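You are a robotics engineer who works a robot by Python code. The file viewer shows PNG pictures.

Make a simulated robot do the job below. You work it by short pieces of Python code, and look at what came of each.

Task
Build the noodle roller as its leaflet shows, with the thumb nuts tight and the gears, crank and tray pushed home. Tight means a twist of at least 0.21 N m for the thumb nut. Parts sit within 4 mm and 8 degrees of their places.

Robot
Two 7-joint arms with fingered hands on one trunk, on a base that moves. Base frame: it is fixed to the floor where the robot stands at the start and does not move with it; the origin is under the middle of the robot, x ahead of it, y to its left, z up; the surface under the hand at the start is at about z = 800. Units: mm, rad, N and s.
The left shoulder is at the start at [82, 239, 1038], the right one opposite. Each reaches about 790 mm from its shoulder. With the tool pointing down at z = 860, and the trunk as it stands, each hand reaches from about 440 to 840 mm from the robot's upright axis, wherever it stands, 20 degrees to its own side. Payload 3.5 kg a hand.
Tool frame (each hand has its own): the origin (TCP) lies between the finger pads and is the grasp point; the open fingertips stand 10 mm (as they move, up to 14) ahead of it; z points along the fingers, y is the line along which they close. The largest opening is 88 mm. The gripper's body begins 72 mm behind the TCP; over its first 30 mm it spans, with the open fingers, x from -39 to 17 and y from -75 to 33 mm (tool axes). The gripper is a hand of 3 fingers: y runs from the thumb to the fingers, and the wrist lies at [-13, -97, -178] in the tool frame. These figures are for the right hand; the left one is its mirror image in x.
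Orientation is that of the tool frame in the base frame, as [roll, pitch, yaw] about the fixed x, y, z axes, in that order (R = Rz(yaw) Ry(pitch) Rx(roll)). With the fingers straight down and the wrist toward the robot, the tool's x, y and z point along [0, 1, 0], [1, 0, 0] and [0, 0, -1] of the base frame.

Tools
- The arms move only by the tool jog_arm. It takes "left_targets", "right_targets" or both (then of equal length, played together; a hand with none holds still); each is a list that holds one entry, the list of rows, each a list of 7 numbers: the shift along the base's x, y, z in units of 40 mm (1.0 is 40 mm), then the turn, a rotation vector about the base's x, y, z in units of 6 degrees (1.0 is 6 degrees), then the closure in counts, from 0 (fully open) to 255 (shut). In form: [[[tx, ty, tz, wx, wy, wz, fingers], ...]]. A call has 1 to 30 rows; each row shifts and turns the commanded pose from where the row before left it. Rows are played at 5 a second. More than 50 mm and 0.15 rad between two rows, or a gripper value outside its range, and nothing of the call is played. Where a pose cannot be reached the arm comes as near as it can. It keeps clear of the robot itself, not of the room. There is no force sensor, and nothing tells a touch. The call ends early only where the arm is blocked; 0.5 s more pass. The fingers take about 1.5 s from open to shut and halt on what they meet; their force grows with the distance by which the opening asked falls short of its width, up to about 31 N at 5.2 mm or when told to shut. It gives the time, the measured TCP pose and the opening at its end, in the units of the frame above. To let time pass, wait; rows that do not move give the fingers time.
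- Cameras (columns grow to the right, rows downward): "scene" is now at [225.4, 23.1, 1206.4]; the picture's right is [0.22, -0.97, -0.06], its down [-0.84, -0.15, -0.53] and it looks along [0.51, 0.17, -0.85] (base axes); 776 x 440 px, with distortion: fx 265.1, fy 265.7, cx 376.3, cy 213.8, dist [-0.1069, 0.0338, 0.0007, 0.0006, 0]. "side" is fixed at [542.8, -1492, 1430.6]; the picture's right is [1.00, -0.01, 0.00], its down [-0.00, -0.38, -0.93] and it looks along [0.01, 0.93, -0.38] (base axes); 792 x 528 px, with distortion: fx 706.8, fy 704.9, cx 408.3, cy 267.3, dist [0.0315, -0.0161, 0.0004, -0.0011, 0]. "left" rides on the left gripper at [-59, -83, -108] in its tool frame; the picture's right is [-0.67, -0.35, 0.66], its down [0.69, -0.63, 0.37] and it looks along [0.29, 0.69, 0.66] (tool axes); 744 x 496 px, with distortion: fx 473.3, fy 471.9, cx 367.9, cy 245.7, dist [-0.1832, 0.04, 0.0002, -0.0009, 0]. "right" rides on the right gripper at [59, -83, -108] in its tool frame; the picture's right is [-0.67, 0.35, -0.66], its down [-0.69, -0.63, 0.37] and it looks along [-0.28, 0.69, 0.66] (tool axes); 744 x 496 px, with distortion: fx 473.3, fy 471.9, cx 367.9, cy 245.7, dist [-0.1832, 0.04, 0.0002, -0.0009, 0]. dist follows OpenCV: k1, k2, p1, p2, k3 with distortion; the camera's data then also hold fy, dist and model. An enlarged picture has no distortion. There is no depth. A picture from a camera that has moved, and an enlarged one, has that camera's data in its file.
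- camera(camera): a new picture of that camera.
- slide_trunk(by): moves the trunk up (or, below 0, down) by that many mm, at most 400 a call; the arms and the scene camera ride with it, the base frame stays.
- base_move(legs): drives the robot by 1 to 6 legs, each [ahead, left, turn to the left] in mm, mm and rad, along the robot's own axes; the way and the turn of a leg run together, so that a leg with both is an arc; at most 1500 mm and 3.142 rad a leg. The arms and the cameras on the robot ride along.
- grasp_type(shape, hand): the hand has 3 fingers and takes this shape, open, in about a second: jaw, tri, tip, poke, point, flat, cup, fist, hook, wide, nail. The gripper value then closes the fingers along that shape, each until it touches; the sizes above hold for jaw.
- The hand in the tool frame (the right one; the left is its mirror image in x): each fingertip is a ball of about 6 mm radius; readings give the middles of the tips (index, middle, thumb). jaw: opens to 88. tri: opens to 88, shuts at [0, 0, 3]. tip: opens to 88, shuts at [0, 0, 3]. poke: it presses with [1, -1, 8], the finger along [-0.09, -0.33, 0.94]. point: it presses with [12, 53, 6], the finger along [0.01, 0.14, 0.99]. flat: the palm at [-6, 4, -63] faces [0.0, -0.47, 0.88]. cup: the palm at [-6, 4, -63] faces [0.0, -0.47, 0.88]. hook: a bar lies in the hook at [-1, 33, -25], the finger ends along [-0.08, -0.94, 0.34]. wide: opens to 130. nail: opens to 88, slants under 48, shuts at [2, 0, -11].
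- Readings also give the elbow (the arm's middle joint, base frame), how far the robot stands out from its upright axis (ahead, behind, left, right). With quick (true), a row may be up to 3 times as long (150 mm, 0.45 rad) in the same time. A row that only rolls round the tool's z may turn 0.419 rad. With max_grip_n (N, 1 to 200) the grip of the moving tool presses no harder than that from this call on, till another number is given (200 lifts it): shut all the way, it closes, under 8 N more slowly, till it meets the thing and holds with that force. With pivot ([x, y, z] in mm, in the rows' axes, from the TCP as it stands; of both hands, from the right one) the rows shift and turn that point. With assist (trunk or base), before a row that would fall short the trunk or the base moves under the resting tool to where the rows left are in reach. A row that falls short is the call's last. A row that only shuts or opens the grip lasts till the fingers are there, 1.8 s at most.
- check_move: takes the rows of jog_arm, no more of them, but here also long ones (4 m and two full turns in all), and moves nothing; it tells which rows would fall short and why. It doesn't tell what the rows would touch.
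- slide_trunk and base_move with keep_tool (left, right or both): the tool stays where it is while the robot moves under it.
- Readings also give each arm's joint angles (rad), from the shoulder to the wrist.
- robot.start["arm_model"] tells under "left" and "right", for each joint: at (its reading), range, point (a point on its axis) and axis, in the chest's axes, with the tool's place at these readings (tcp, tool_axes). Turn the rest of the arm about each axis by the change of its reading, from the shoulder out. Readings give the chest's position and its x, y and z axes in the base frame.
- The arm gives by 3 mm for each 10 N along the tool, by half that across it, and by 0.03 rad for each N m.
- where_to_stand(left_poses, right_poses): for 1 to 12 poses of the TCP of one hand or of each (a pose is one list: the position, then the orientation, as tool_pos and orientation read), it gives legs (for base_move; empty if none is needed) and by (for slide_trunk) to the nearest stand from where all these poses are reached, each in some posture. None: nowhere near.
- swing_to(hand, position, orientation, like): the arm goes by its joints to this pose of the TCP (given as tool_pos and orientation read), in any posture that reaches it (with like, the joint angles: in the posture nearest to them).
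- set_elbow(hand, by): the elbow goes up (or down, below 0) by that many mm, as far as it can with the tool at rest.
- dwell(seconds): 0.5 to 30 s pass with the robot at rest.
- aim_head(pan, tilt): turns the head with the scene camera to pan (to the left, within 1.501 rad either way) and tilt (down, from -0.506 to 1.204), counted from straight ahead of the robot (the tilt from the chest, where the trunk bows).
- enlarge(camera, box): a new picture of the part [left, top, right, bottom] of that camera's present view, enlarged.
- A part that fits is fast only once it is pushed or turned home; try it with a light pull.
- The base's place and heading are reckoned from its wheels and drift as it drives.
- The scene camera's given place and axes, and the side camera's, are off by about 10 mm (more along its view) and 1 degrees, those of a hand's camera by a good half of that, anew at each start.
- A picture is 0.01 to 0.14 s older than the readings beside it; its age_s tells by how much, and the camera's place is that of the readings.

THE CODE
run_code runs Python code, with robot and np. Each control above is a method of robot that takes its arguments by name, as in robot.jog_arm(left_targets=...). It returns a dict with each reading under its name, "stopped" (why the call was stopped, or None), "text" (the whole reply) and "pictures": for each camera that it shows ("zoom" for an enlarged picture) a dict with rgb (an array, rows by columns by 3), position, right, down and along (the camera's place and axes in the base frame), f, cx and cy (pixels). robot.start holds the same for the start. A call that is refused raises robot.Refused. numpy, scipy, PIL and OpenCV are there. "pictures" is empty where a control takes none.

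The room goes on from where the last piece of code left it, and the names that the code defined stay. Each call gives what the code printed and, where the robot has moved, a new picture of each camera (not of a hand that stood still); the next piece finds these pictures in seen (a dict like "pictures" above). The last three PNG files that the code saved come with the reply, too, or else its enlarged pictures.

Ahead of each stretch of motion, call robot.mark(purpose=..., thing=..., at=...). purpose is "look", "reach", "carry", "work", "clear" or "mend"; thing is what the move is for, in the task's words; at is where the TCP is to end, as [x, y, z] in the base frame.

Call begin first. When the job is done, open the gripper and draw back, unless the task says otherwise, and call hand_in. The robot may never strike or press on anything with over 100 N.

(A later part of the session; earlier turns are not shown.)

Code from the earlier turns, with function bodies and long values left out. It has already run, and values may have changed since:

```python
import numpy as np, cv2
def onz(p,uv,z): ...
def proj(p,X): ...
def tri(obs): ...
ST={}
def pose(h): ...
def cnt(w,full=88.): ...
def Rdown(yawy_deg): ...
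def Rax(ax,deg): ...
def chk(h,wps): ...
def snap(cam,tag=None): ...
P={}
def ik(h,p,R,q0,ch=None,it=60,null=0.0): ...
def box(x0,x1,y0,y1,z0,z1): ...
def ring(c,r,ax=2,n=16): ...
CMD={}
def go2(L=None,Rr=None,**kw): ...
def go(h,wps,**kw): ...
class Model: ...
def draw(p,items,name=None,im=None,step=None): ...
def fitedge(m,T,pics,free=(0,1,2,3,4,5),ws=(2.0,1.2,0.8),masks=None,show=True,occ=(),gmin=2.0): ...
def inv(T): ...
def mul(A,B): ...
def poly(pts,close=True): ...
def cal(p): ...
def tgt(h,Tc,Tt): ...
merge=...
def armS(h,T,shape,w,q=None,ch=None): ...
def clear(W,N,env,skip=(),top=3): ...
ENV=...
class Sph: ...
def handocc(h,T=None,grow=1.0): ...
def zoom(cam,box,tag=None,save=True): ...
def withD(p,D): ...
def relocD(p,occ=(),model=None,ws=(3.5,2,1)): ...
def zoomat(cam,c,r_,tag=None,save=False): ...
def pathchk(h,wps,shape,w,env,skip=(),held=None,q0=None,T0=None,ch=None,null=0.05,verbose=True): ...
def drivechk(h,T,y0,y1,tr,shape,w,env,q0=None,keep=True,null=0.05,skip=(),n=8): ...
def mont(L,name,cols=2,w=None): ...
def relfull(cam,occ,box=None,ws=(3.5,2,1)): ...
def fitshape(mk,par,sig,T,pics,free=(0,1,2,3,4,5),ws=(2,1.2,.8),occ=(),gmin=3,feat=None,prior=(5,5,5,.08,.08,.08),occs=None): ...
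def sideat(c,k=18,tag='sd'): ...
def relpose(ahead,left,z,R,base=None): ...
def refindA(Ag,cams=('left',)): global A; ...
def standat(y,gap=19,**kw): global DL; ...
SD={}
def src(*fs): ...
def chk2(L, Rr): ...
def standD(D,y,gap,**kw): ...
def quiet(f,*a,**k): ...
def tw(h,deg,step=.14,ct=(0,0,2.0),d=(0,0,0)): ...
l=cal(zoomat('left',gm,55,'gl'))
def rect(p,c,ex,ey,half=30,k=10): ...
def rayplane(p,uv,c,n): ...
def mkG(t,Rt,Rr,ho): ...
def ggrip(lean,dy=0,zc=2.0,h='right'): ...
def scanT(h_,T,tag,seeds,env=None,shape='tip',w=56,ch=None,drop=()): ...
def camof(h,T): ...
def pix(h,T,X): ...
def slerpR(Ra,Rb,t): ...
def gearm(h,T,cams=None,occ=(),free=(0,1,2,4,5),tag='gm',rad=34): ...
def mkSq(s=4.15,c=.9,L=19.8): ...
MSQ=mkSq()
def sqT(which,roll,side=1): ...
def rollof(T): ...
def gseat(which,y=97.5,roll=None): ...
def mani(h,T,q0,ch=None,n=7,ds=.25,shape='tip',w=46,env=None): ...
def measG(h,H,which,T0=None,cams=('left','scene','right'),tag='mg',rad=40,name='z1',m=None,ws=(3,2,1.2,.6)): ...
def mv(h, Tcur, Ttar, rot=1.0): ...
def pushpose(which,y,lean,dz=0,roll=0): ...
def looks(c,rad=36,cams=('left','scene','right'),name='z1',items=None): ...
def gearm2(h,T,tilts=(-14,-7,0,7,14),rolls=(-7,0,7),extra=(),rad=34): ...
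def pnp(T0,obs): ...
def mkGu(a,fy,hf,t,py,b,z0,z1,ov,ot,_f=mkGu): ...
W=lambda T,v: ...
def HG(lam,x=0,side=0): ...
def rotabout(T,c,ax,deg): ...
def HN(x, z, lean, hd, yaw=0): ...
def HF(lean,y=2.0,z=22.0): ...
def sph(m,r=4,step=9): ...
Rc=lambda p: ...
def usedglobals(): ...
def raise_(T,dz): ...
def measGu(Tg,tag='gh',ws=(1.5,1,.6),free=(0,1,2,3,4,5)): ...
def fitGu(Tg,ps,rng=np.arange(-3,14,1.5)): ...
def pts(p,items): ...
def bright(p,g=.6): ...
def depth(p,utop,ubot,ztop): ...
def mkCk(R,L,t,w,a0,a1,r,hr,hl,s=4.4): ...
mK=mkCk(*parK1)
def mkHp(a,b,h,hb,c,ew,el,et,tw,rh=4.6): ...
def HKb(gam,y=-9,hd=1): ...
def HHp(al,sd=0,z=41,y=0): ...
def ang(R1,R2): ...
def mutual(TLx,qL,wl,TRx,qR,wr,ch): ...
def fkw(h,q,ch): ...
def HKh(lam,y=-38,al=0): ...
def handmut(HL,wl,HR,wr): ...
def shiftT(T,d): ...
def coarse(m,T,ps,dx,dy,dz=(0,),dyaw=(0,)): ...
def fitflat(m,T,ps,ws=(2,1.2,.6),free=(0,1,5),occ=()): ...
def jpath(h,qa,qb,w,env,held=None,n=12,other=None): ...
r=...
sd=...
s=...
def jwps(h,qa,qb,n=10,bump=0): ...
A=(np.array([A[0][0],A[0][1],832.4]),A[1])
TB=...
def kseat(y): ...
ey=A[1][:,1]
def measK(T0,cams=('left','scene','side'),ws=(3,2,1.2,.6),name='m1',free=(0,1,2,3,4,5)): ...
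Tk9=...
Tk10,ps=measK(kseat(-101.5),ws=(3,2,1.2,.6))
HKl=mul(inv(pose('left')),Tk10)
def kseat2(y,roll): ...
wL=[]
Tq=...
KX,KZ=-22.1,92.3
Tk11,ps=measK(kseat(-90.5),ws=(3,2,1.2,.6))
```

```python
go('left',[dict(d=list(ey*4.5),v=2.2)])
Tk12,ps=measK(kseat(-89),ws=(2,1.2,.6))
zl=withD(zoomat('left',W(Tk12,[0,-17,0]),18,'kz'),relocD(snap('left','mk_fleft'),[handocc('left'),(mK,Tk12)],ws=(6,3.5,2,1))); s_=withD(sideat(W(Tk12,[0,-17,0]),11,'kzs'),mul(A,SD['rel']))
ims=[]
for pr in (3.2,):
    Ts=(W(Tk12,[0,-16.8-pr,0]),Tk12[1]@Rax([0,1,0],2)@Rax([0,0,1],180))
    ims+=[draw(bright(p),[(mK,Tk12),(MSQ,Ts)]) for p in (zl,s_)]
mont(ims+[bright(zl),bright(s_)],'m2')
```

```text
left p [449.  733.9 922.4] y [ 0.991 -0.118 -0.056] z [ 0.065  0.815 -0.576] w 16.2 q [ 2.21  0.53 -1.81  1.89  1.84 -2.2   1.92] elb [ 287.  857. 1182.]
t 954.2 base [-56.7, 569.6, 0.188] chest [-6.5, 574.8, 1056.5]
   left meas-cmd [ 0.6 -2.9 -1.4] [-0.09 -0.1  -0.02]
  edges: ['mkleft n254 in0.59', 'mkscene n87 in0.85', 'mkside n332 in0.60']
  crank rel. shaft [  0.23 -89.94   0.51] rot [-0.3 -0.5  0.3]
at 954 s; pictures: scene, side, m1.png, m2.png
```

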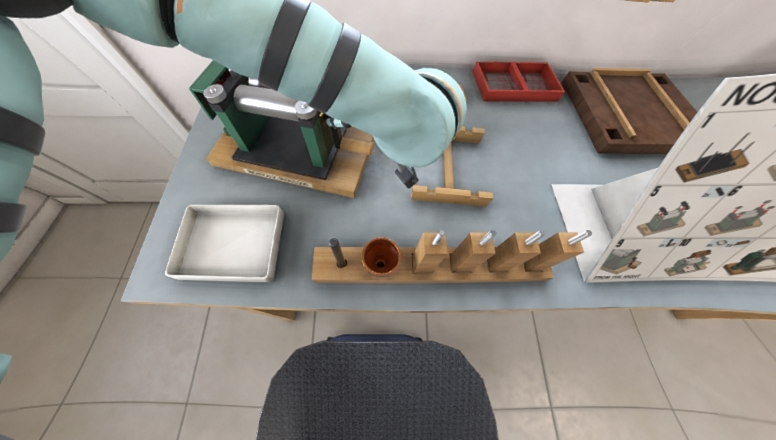

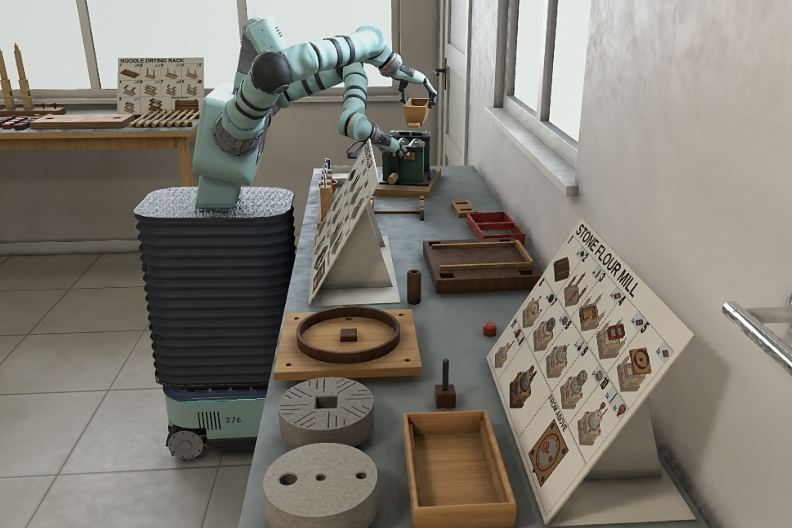

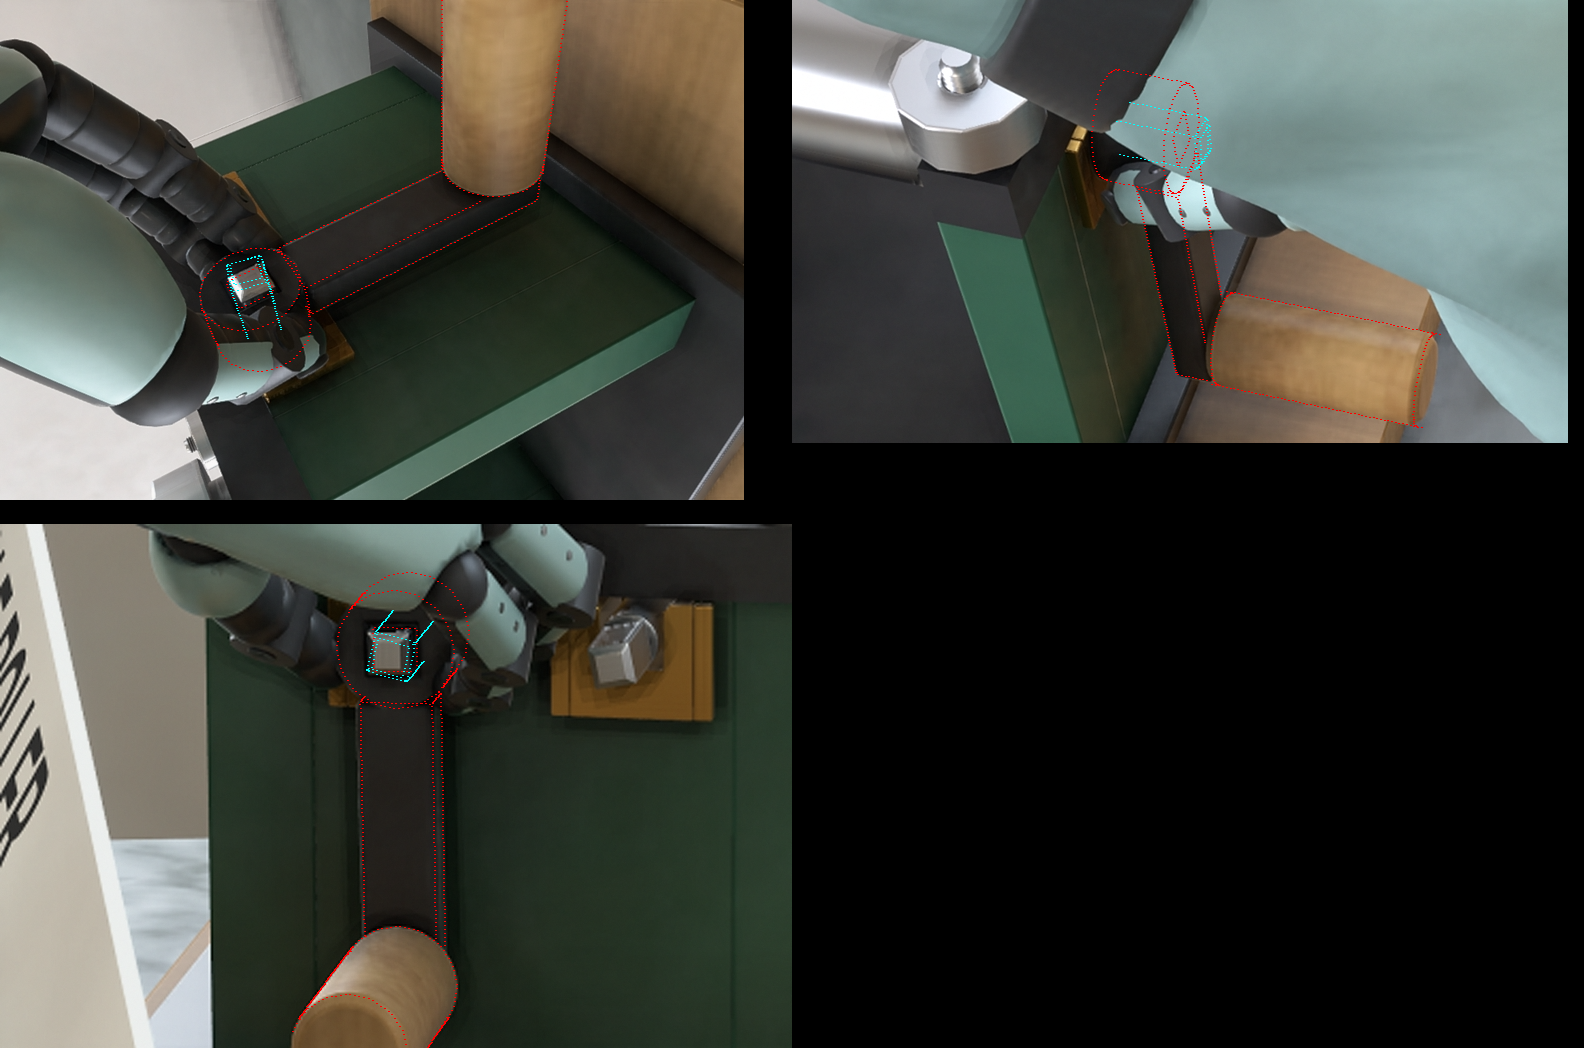

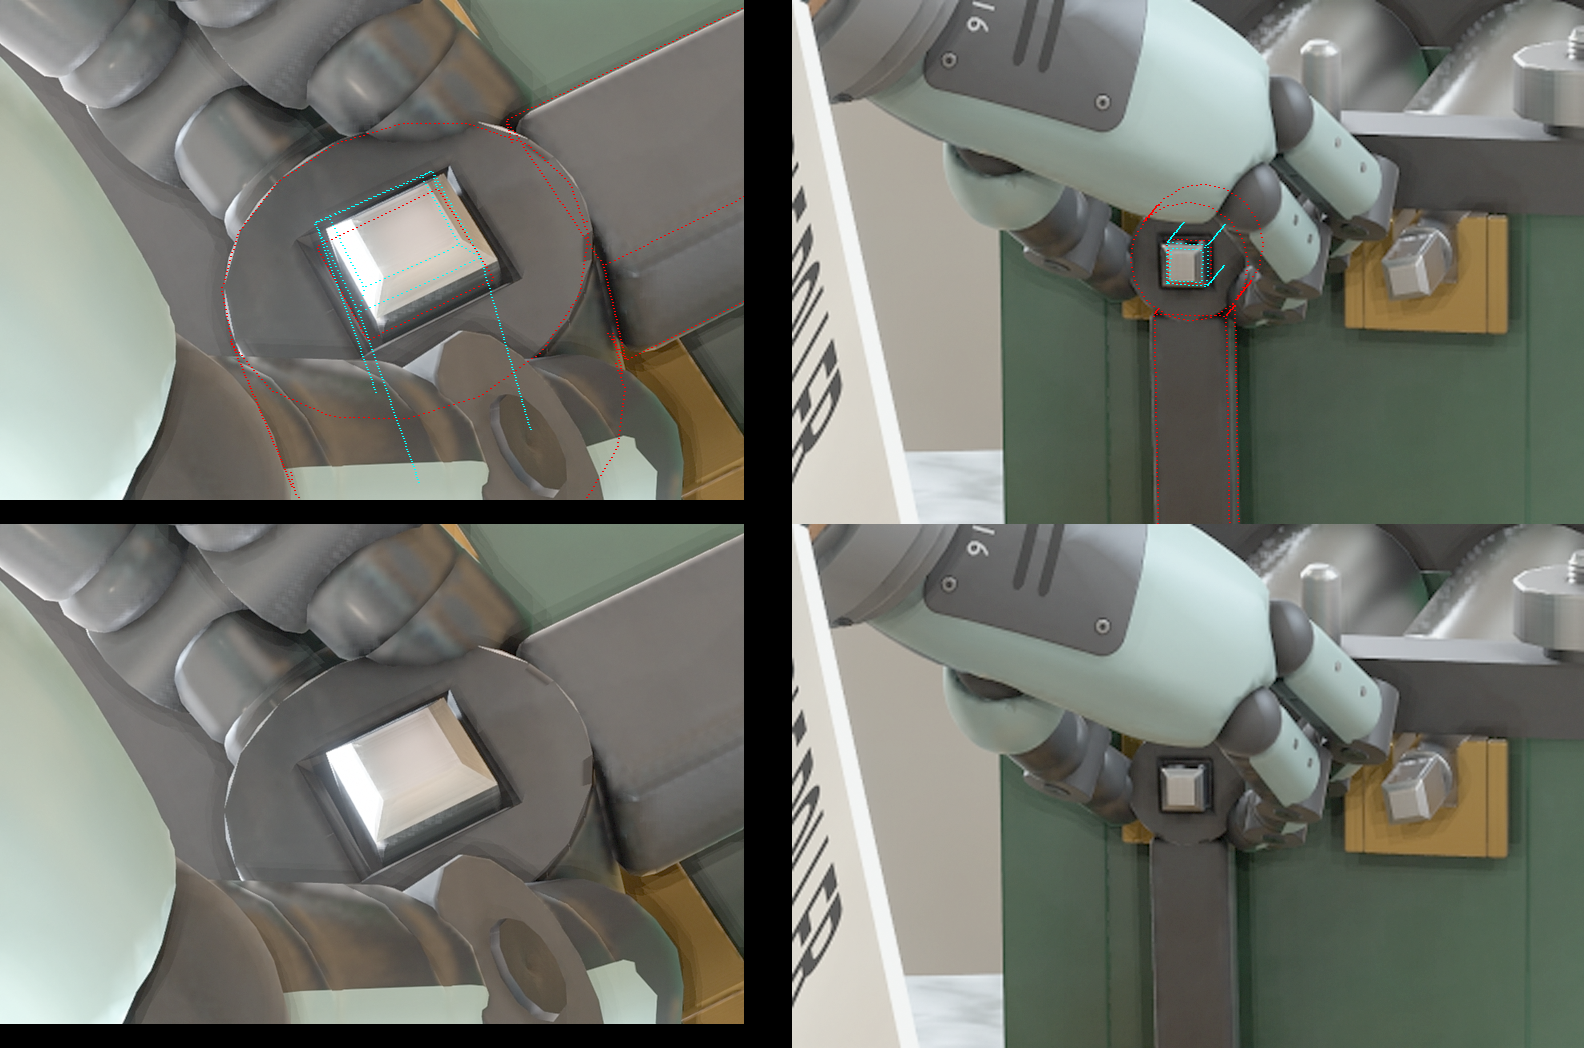

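```python
Tk=Tk12; iK=inv(Tk); pL,RL_=CMD['left']; Tm=pose('left')
print('tool in crank',mul(iK,Tm)[0].round(1),mul(iK,Tm)[1].T.round(2))
# target: middle tip on the hub's face beside the square
Rrel=mul(iK,Tm)[1]
tipsT={'i':np.array([-5,10.5,5.5]),'m':np.array([8.7,10.5,6]),'t':np.array([-2,-10.5,4.5])}
off=np.array([9.5,-16.8-6,1.0])-Rrel@tipsT['m']
print('contact TCP',off.round(1),{k:(off+Rrel@v).round(1) for k,v in tipsT.items()})
for dy in (-8,0,6):
    T=(W(Tk,off+[0,dy,0]),Tm[1]); W_,N_=armS('left',T,'jaw',9); print(dy,clear(W_,N_,{'sq':(MSQ,TB),'asm':ENV['asm']},(),2),clear(W_,N_,{'k':(mK,Tk)},(),3))
```

```text
tool in crank [  1.2 -13.4  -2.9] [[ 0.09  0.57  0.82]
 [ 1.   -0.06 -0.06]
 [ 0.02  0.82 -0.57]]
contact TCP [ -1.8 -32.   -2. ] {'i': array([  8.3, -31. ,  -9.9]), 'm': array([  9.5, -22.8,   1. ]), 't': array([-12.4, -28.8,  -5.6])}
-8 [(19.9, 'sq', 'mtip'), (27.4, 'asm', 'mtip')] [(10.0, 'k', 'mtip')]
0 [(14.7, 'sq', 'mtip'), (19.5, 'asm', 'mtip')] [(2.0, 'k', 'mtip')]
6 [(11.6, 'sq', 'middle'), (13.6, 'asm', 'mtip')] [(-4.0, 'k', 'mtip')]
at 954 s; pictures: none, as the robot has not moved
```

```python
Rp=Tk[1]@Rax([1,0,0],10)@Rrel; Rr2=Tk[1].T@Rp; print(Rr2.T.round(2))
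off=np.array([9.3,-16.8-6,2.5])-Rr2@tipsT['m']; print({k:(off+Rr2@v).round(1) for k,v in tipsT.items()})
pc=W(Tk,off); e0=np.array([0,1.5,-1.5])
wL=[dict(d=list(-ey*3.5),v=4),dict(d=[0,0,0],g=cnt(33),gnow=True),dict(p=pc-ey*9-e0,R=Rp,v=9,w=.06),dict(d=[0,0,0],g=cnt(9),gnow=True)]
qq,_=pathchk('left',wL+[dict(p=pc+ey*8)],'jaw',16,dict(ENV,sq=(MSQ,TB)))
print(quiet(chk,'left',wL+[dict(p=pc+ey*8)])['text'][:40])
robot.mark(purpose='work',thing='crank',at=pc.tolist())
go('left',wL)
Tk13,ps=measK(kseat(-90),ws=(2,1.2,.6))
print([W(inv(Tk13),W(pose('left'),t)).round(1) for t in ST['left_fingertips']],ST['left_fingertips'])
```

```text
[[ 0.09  0.42  0.9 ]
 [ 1.   -0.05 -0.07]
 [ 0.02  0.91 -0.42]]
{'i': array([  8.1, -29. ,  -9.7]), 'm': array([  9.3, -22.8,   2.5]), 't': array([-12.6, -27.5,  -5. ])}
  wp 0 [448. 733. 924.] (2.6, 'asm', 'mtip')  m 0.64 e 0 [ 2.21  0.53 -1.81  1.88  1.83 -2.18  1.9 ] [ 287.  852. 1181.]
  wp 1 [448. 733. 924.] (0.8, 'sq', 'mtip')  m 0.64 e 0 [ 2.21  0.53 -1.82  1.88  1.83 -2.18  1.9 ] [ 287.  851. 1183.]
  wp 2 [444. 706. 925.] (5.8, 'sq', 'mtip')  m 0.60 e 0 [ 2.29  0.33 -1.91  1.76  1.97 -2.26  1.93] [ 287.  788. 1187.]
  wp 3 [444. 706. 925.] (22.8, 'sq', 'mtip')  m 0.62 e 0 [ 2.3   0.33 -1.92  1.76  1.96 -2.25  1.93] [ 287.  787. 1188.]
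  wp 4 [445. 724. 923.] (11.0, 'sq', 'middle')  m 0.63 e 0 [ 2.29  0.38 -1.94  1.81  1.93 -2.23  1.92] [ 287.  803. 1190.]
every row is in reach
left fingertips at
left p [443.3 707.9 925.1] y [ 0.993 -0.106 -0.061] z [ 0.069  0.901 -0.429] w 6.2 q [ 2.26  0.34 -1.88  1.77  1.99 -2.32  1.97] elb [ 290.  798. 1181.]
t 958.0 base [-56.7, 569.7, 0.188] chest [-5.9, 576.5, 1057.3]
   left meas-cmd [-1.   2.2  0.3] [-0.25 -0.26  0.06]
  edges: ['mkleft n194 in0.48', 'mkscene n24 in0.25', 'mkside n272 in0.64']
  crank rel. shaft [ -0.1  -89.26  -0.08] rot [-1.1  2.8  2.1]
[array([  5.1, -40.7,  -6.2]), array([  7.1, -34.6,   6.3]), array([-14. , -36.4,  -1.4])] [[-4.9, 9.2, 2.6], [9.0, 10.5, 3.2], [0.3, -10.3, 3.2]]
at 958 s; pictures: scene, left, side, m1.png
```

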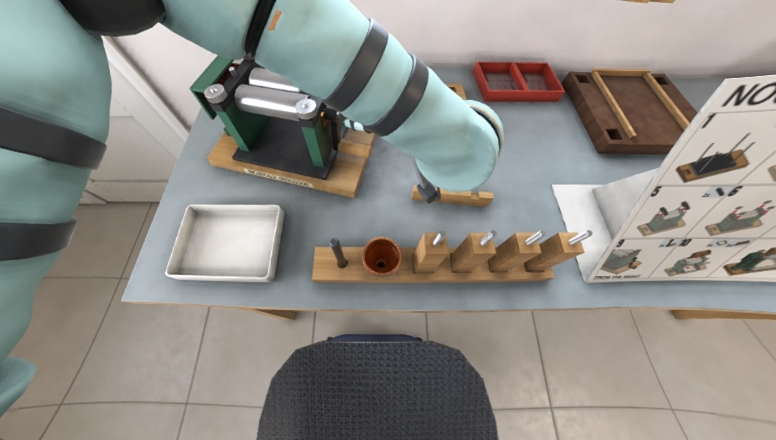

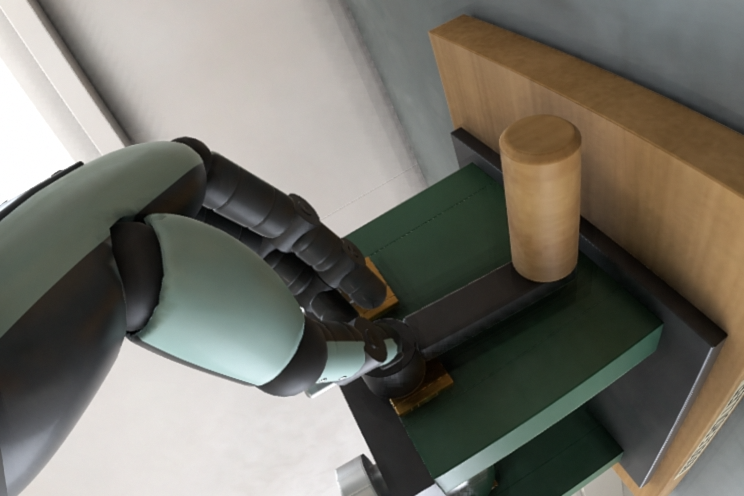

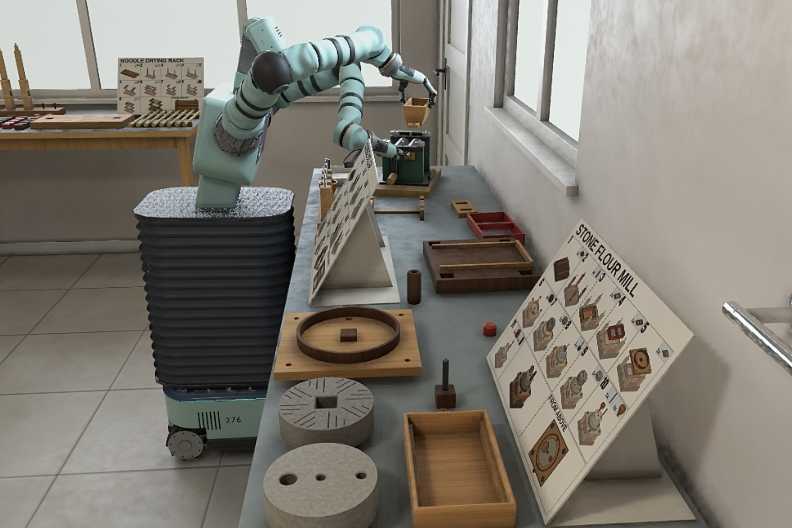

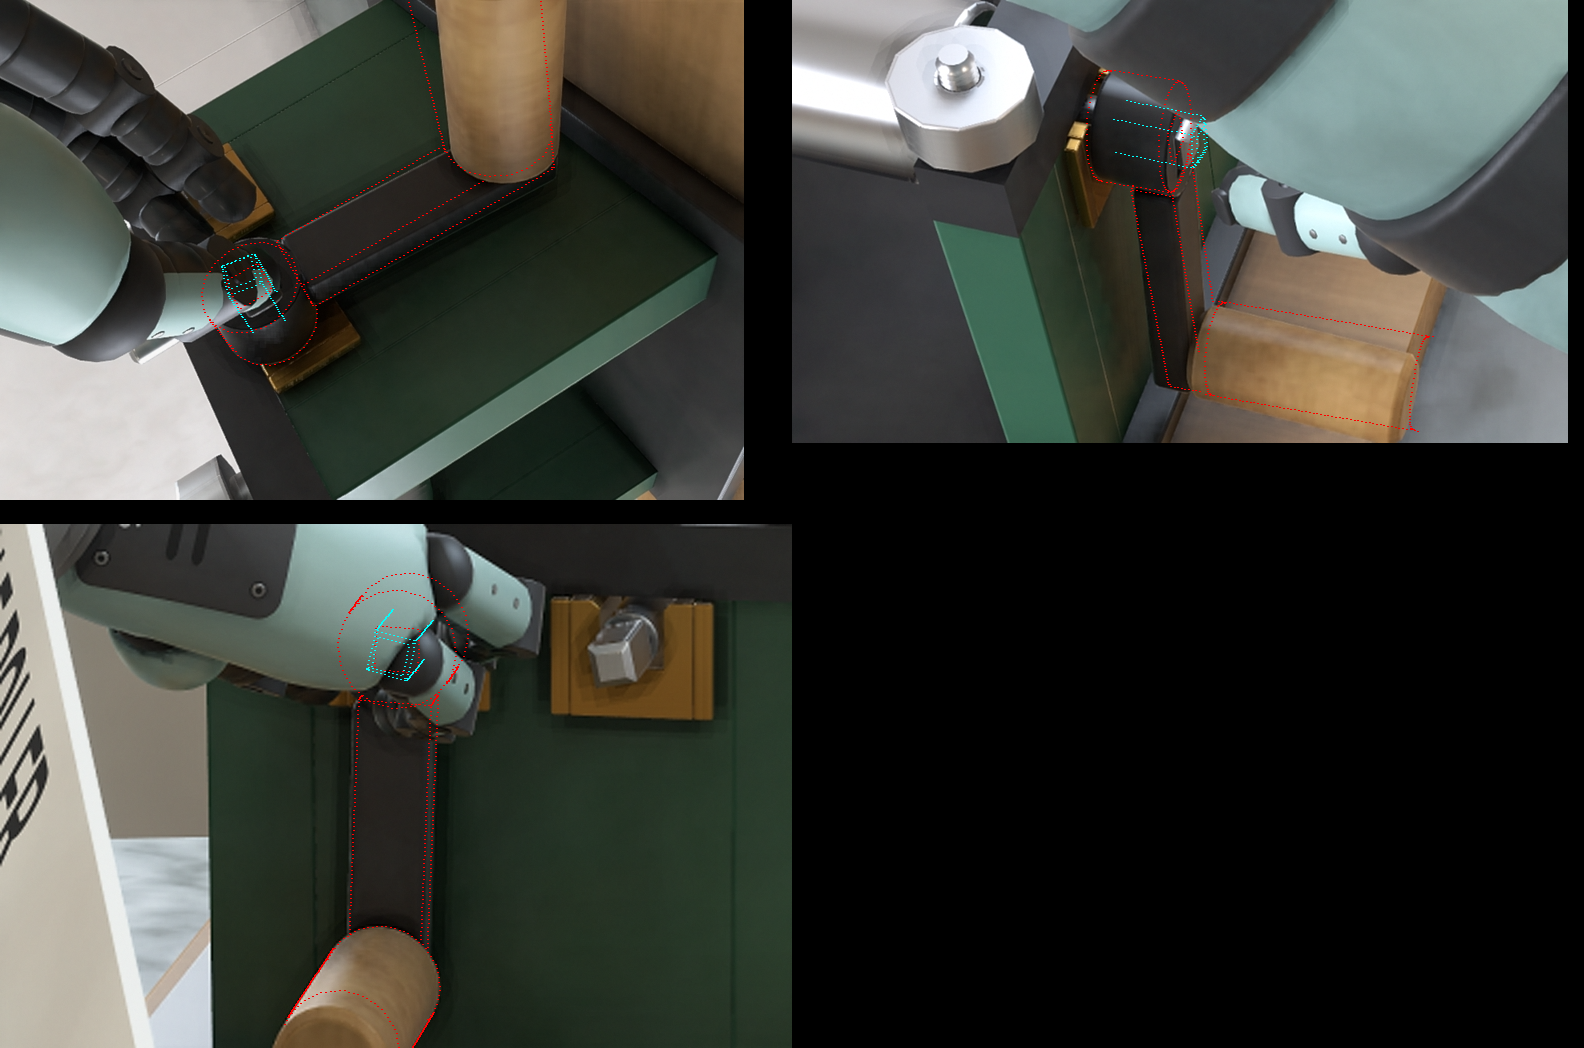

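```python
ex_=A[1][:,0]
go('left',[dict(d=list(ey*7+ex_*1.8+[0,0,-1]),v=4),dict(d=list(ey*10),v=2.2)])
Tk14,ps=measK(kseat(-89.5),ws=(3,2,1.2,.6))
print([W(inv(Tk14),W(pose('left'),t)).round(1) for t in ST['left_fingertips']],ST['left_fingertips'])
```

```text
left p [447.  717.8 923.3] y [ 0.992 -0.108 -0.069] z [ 0.069  0.904 -0.423] w 8.3 q [ 2.25  0.37 -1.88  1.8   1.95 -2.31  1.96] elb [ 289.  809. 1176.]
t 959.9 base [-56.7, 569.6, 0.188] chest [-6.7, 575.5, 1058.3]
   left meas-cmd [-0.1 -4.8 -0.5] [ 0.15  0.15 -0.1 ]
  edges: ['mkleft n261 in0.68', 'mkscene n35 in0.49', 'mkside n248 in0.71']
  crank rel. shaft [ -1.   -89.45  -0.46] rot [-1.2 -0.3  0.5]
[array([ 10. , -30.2,  -7.8]), array([ 11.2, -25.1,   5.4]), array([ -8.8, -26.7,  -2. ])] [[-4.9, 9.2, 2.6], [9.3, 9.1, 2.0], [0.1, -10.1, 3.0]]
at 960 s; pictures: scene, left, side, m1.png
```

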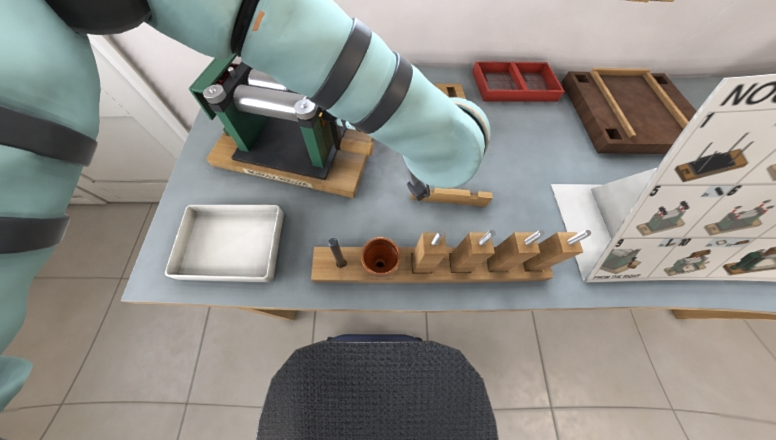

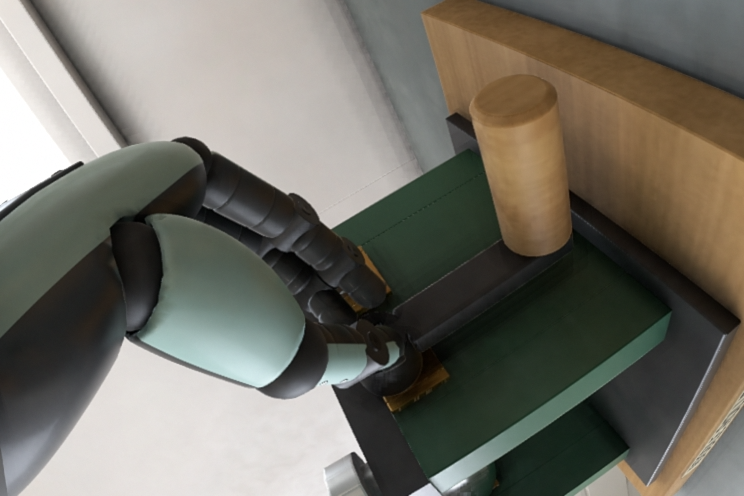

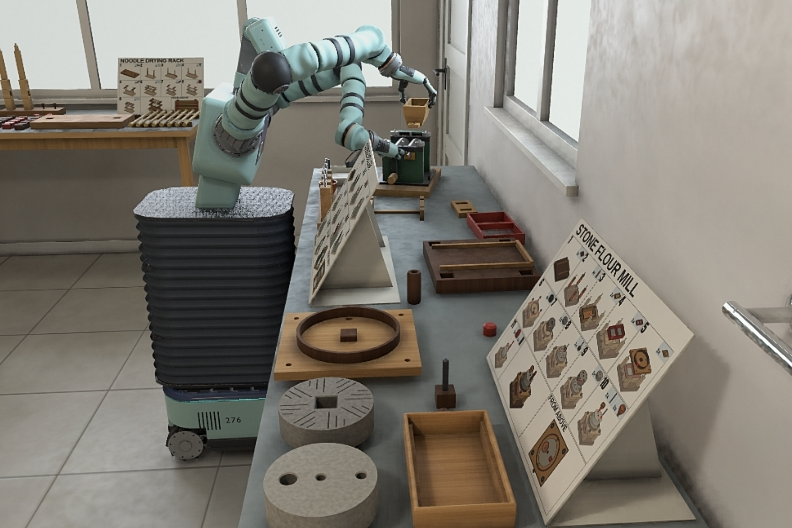

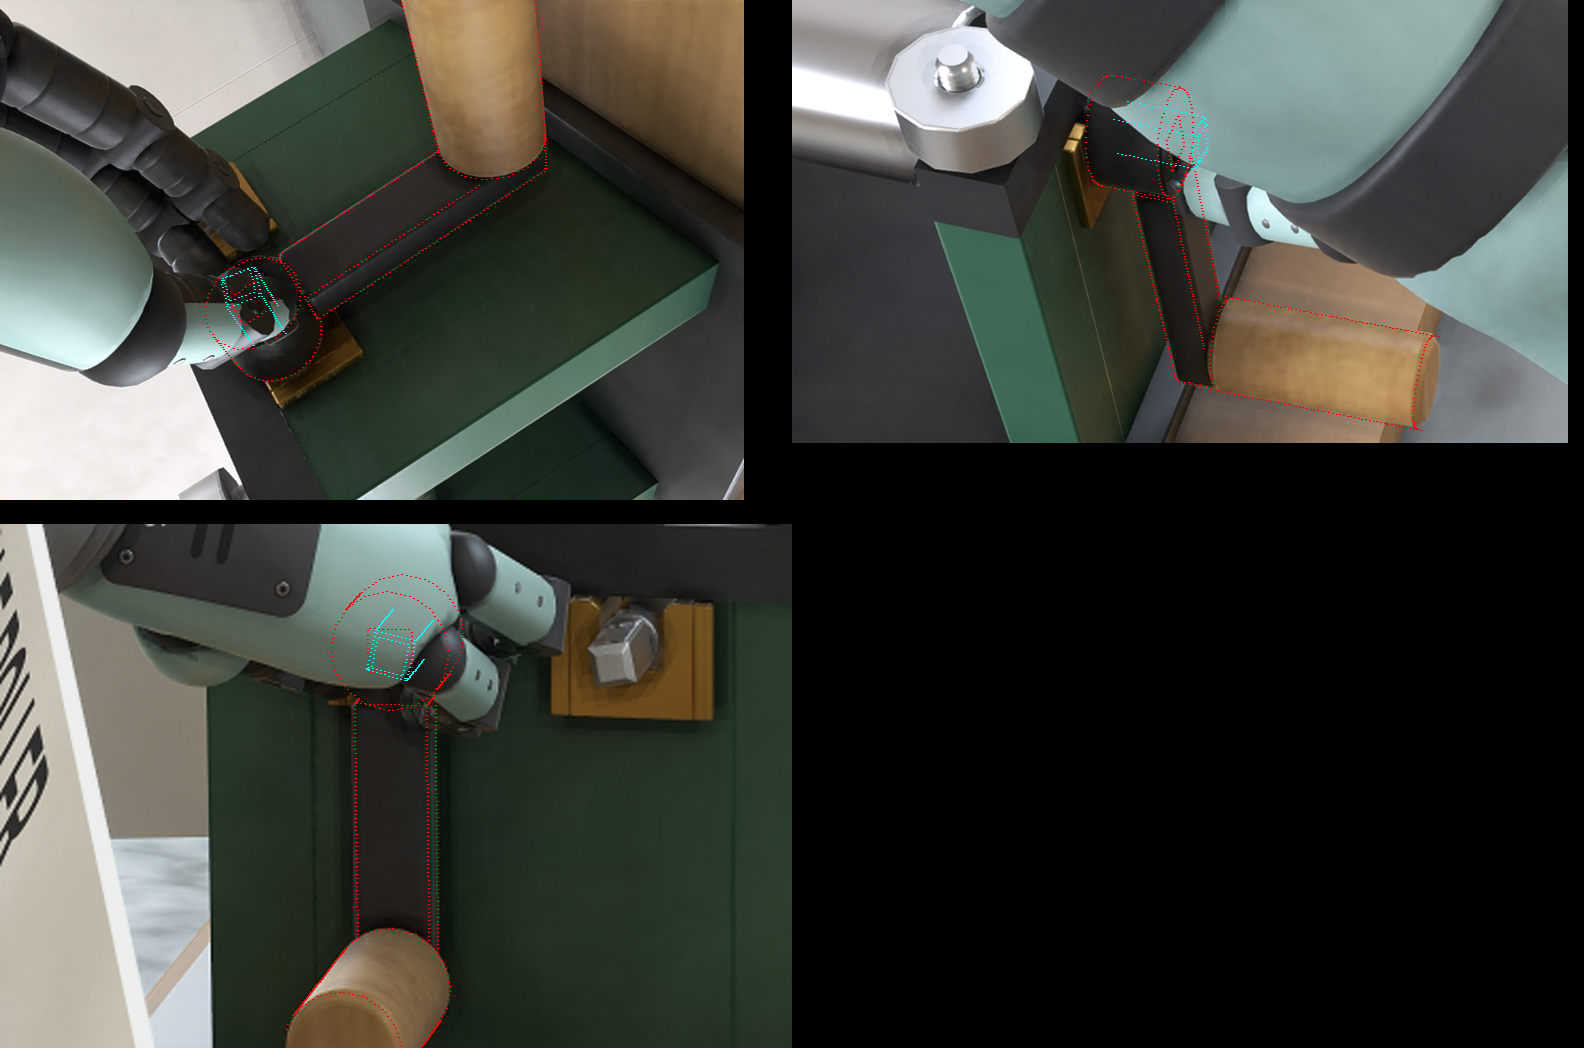

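```python
import time
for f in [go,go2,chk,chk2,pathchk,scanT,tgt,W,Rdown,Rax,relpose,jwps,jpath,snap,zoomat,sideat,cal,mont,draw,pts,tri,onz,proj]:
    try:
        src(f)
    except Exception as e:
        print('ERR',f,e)
```

```text
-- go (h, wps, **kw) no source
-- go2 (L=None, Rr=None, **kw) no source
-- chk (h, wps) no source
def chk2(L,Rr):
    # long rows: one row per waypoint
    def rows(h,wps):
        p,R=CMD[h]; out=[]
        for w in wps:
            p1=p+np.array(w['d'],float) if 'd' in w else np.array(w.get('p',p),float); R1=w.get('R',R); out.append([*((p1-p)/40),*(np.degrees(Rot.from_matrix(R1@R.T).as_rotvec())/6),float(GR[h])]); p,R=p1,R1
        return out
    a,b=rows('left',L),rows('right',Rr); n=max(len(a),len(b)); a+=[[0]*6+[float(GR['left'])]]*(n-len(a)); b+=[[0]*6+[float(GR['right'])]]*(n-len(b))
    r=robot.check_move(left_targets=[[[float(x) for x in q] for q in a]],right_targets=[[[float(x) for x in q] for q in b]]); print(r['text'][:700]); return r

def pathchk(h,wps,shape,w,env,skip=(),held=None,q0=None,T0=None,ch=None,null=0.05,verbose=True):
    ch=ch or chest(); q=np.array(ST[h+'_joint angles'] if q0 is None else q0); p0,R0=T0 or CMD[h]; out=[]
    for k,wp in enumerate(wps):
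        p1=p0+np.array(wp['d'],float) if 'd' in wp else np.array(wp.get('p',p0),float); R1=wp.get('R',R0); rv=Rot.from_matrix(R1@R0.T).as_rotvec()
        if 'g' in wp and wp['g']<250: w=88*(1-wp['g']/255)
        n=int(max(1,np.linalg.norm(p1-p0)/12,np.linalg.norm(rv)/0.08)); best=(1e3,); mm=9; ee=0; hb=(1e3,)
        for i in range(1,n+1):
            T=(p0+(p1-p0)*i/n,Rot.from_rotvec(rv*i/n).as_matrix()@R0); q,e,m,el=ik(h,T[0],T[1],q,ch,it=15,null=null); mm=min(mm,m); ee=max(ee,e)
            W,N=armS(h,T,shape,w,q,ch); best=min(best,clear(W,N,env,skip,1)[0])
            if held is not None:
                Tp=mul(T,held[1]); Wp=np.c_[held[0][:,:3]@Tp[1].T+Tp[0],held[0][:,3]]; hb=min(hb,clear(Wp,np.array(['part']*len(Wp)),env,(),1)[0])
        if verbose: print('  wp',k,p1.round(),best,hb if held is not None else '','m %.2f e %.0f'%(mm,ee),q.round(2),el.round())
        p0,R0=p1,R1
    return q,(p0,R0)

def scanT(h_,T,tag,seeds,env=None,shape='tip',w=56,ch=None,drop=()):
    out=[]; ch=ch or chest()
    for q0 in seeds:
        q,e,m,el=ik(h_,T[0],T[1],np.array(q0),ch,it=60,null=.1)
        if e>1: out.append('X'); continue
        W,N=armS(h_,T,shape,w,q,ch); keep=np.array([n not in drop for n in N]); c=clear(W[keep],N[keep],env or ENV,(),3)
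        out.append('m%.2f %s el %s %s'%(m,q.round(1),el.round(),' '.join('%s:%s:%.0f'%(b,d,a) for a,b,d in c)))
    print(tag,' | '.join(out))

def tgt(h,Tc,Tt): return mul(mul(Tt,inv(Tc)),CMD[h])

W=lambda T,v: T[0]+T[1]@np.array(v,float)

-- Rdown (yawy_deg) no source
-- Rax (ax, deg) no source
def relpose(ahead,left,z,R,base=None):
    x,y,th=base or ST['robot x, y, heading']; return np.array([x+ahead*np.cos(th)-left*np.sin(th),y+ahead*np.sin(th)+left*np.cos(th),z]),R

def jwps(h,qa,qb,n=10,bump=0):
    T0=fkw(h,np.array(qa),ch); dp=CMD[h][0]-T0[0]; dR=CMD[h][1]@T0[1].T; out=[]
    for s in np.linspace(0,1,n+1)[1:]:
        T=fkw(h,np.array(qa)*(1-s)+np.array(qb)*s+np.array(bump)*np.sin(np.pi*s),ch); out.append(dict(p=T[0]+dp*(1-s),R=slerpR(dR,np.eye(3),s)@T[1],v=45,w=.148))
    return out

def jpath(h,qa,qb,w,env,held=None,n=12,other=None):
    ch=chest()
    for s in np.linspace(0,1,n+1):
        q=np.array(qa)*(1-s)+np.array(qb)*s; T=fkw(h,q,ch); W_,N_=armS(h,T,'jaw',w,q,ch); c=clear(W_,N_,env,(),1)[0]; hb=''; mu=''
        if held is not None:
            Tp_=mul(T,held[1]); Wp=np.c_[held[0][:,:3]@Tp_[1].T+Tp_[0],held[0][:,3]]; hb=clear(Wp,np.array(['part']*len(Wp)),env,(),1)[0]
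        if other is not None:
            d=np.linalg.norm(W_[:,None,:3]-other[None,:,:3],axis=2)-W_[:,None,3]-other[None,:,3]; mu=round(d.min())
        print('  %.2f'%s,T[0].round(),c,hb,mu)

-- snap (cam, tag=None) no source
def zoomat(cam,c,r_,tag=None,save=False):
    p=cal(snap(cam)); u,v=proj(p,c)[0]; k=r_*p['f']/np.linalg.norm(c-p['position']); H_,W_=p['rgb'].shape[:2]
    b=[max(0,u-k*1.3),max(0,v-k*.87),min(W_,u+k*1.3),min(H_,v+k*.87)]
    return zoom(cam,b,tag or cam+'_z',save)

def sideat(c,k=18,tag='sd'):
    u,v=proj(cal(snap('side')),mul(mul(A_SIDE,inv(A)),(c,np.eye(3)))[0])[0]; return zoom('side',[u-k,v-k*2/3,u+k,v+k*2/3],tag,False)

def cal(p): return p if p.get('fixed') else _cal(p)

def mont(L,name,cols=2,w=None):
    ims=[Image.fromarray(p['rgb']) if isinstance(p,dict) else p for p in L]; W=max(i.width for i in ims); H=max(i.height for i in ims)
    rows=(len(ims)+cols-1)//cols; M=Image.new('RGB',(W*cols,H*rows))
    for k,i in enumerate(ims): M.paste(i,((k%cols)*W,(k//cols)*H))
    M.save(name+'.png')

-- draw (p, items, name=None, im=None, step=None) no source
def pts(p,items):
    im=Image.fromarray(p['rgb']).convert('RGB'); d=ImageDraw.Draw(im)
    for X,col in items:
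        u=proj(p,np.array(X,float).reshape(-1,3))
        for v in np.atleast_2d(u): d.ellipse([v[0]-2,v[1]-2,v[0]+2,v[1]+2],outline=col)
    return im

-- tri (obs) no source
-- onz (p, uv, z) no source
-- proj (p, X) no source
at 960 s; pictures: none, as the robot has not moved
```

```python
import inspect
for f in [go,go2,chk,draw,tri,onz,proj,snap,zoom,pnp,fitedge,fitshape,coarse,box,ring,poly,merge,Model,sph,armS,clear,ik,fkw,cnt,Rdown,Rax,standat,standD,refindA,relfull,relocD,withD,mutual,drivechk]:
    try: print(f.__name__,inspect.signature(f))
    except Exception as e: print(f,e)
print(ENV.keys()); print({k:(np.round(v[0]) if isinstance(v,tuple) else type(v)) for k,v in ENV.items()})
print(ENV['tray'])
print(A, CMD['left'], pose('left'))
s=snap('scene','sc0'); sd=snap('side','sd0'); l=snap('left','l0'); r=snap('right','r0')
mont([s,sd,l,r],'m1')
```

```text
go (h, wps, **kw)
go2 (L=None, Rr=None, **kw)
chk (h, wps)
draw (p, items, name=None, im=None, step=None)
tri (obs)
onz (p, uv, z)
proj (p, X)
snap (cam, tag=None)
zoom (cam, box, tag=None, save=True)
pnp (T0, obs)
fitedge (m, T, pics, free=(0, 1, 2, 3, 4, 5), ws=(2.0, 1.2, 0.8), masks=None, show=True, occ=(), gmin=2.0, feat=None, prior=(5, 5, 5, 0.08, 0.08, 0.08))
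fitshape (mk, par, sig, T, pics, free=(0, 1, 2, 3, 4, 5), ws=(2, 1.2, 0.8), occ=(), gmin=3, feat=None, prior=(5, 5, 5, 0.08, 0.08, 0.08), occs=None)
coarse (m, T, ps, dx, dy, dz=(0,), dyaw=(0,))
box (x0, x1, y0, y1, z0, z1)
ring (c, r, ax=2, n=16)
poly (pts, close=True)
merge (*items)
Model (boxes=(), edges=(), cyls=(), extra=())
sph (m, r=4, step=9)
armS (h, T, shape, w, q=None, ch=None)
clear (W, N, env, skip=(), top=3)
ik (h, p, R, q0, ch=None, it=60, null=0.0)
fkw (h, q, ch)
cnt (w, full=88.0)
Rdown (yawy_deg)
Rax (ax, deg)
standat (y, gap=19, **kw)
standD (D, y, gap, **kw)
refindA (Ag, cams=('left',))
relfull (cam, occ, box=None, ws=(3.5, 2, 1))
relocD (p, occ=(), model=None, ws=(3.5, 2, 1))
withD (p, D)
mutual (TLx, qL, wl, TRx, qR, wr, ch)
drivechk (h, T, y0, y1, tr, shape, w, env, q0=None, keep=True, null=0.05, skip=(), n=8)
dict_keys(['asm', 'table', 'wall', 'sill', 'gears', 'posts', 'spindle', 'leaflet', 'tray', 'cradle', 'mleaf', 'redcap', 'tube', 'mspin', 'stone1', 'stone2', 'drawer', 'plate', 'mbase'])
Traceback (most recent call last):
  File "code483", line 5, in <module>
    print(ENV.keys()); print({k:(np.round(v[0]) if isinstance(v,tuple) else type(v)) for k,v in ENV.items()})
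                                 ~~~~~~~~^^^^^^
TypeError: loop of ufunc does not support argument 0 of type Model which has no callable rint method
at 960 s; pictures: none, as the robot has not moved
```

```python
m,T=ENV['tray'][:2]; print(len(ENV['tray']),m.boxes,m.cyls,T)
print(A, CMD['left'], pose('left'))
s=snap('scene','sc0'); sd=snap('side','sd0'); l=snap('left','l0'); r=snap('right','r0')
mont([s,sd,l,r],'m1')
mont([P['tray_s'],P['tray_r'],P['tray_s2']],'m2')
```

```text
2 [array([-65.,  65., -85.,  85.,   0.,  26.])] [] (array([241.341, 892.324, 800.871]), array([[ 0.986, -0.169,  0.   ],
       [ 0.169,  0.986,  0.   ],
       [ 0.   ,  0.   ,  1.   ]]))
(array([475.697, 835.872, 832.4  ]), array([[ 0.998,  0.059,  0.   ],
       [-0.059,  0.998,  0.   ],
       [ 0.   ,  0.   ,  1.   ]])) (array([447.08 , 722.583, 923.794]), array([[ 0.105,  0.992,  0.069],
       [ 0.417, -0.106,  0.903],
       [ 0.903, -0.066, -0.425]])) (array([447. , 717.8, 923.3]), array([[ 0.108,  0.992,  0.069],
       [ 0.415, -0.108,  0.904],
       [ 0.904, -0.069, -0.423]]))
at 960 s; pictures: m1.png, m2.png
```

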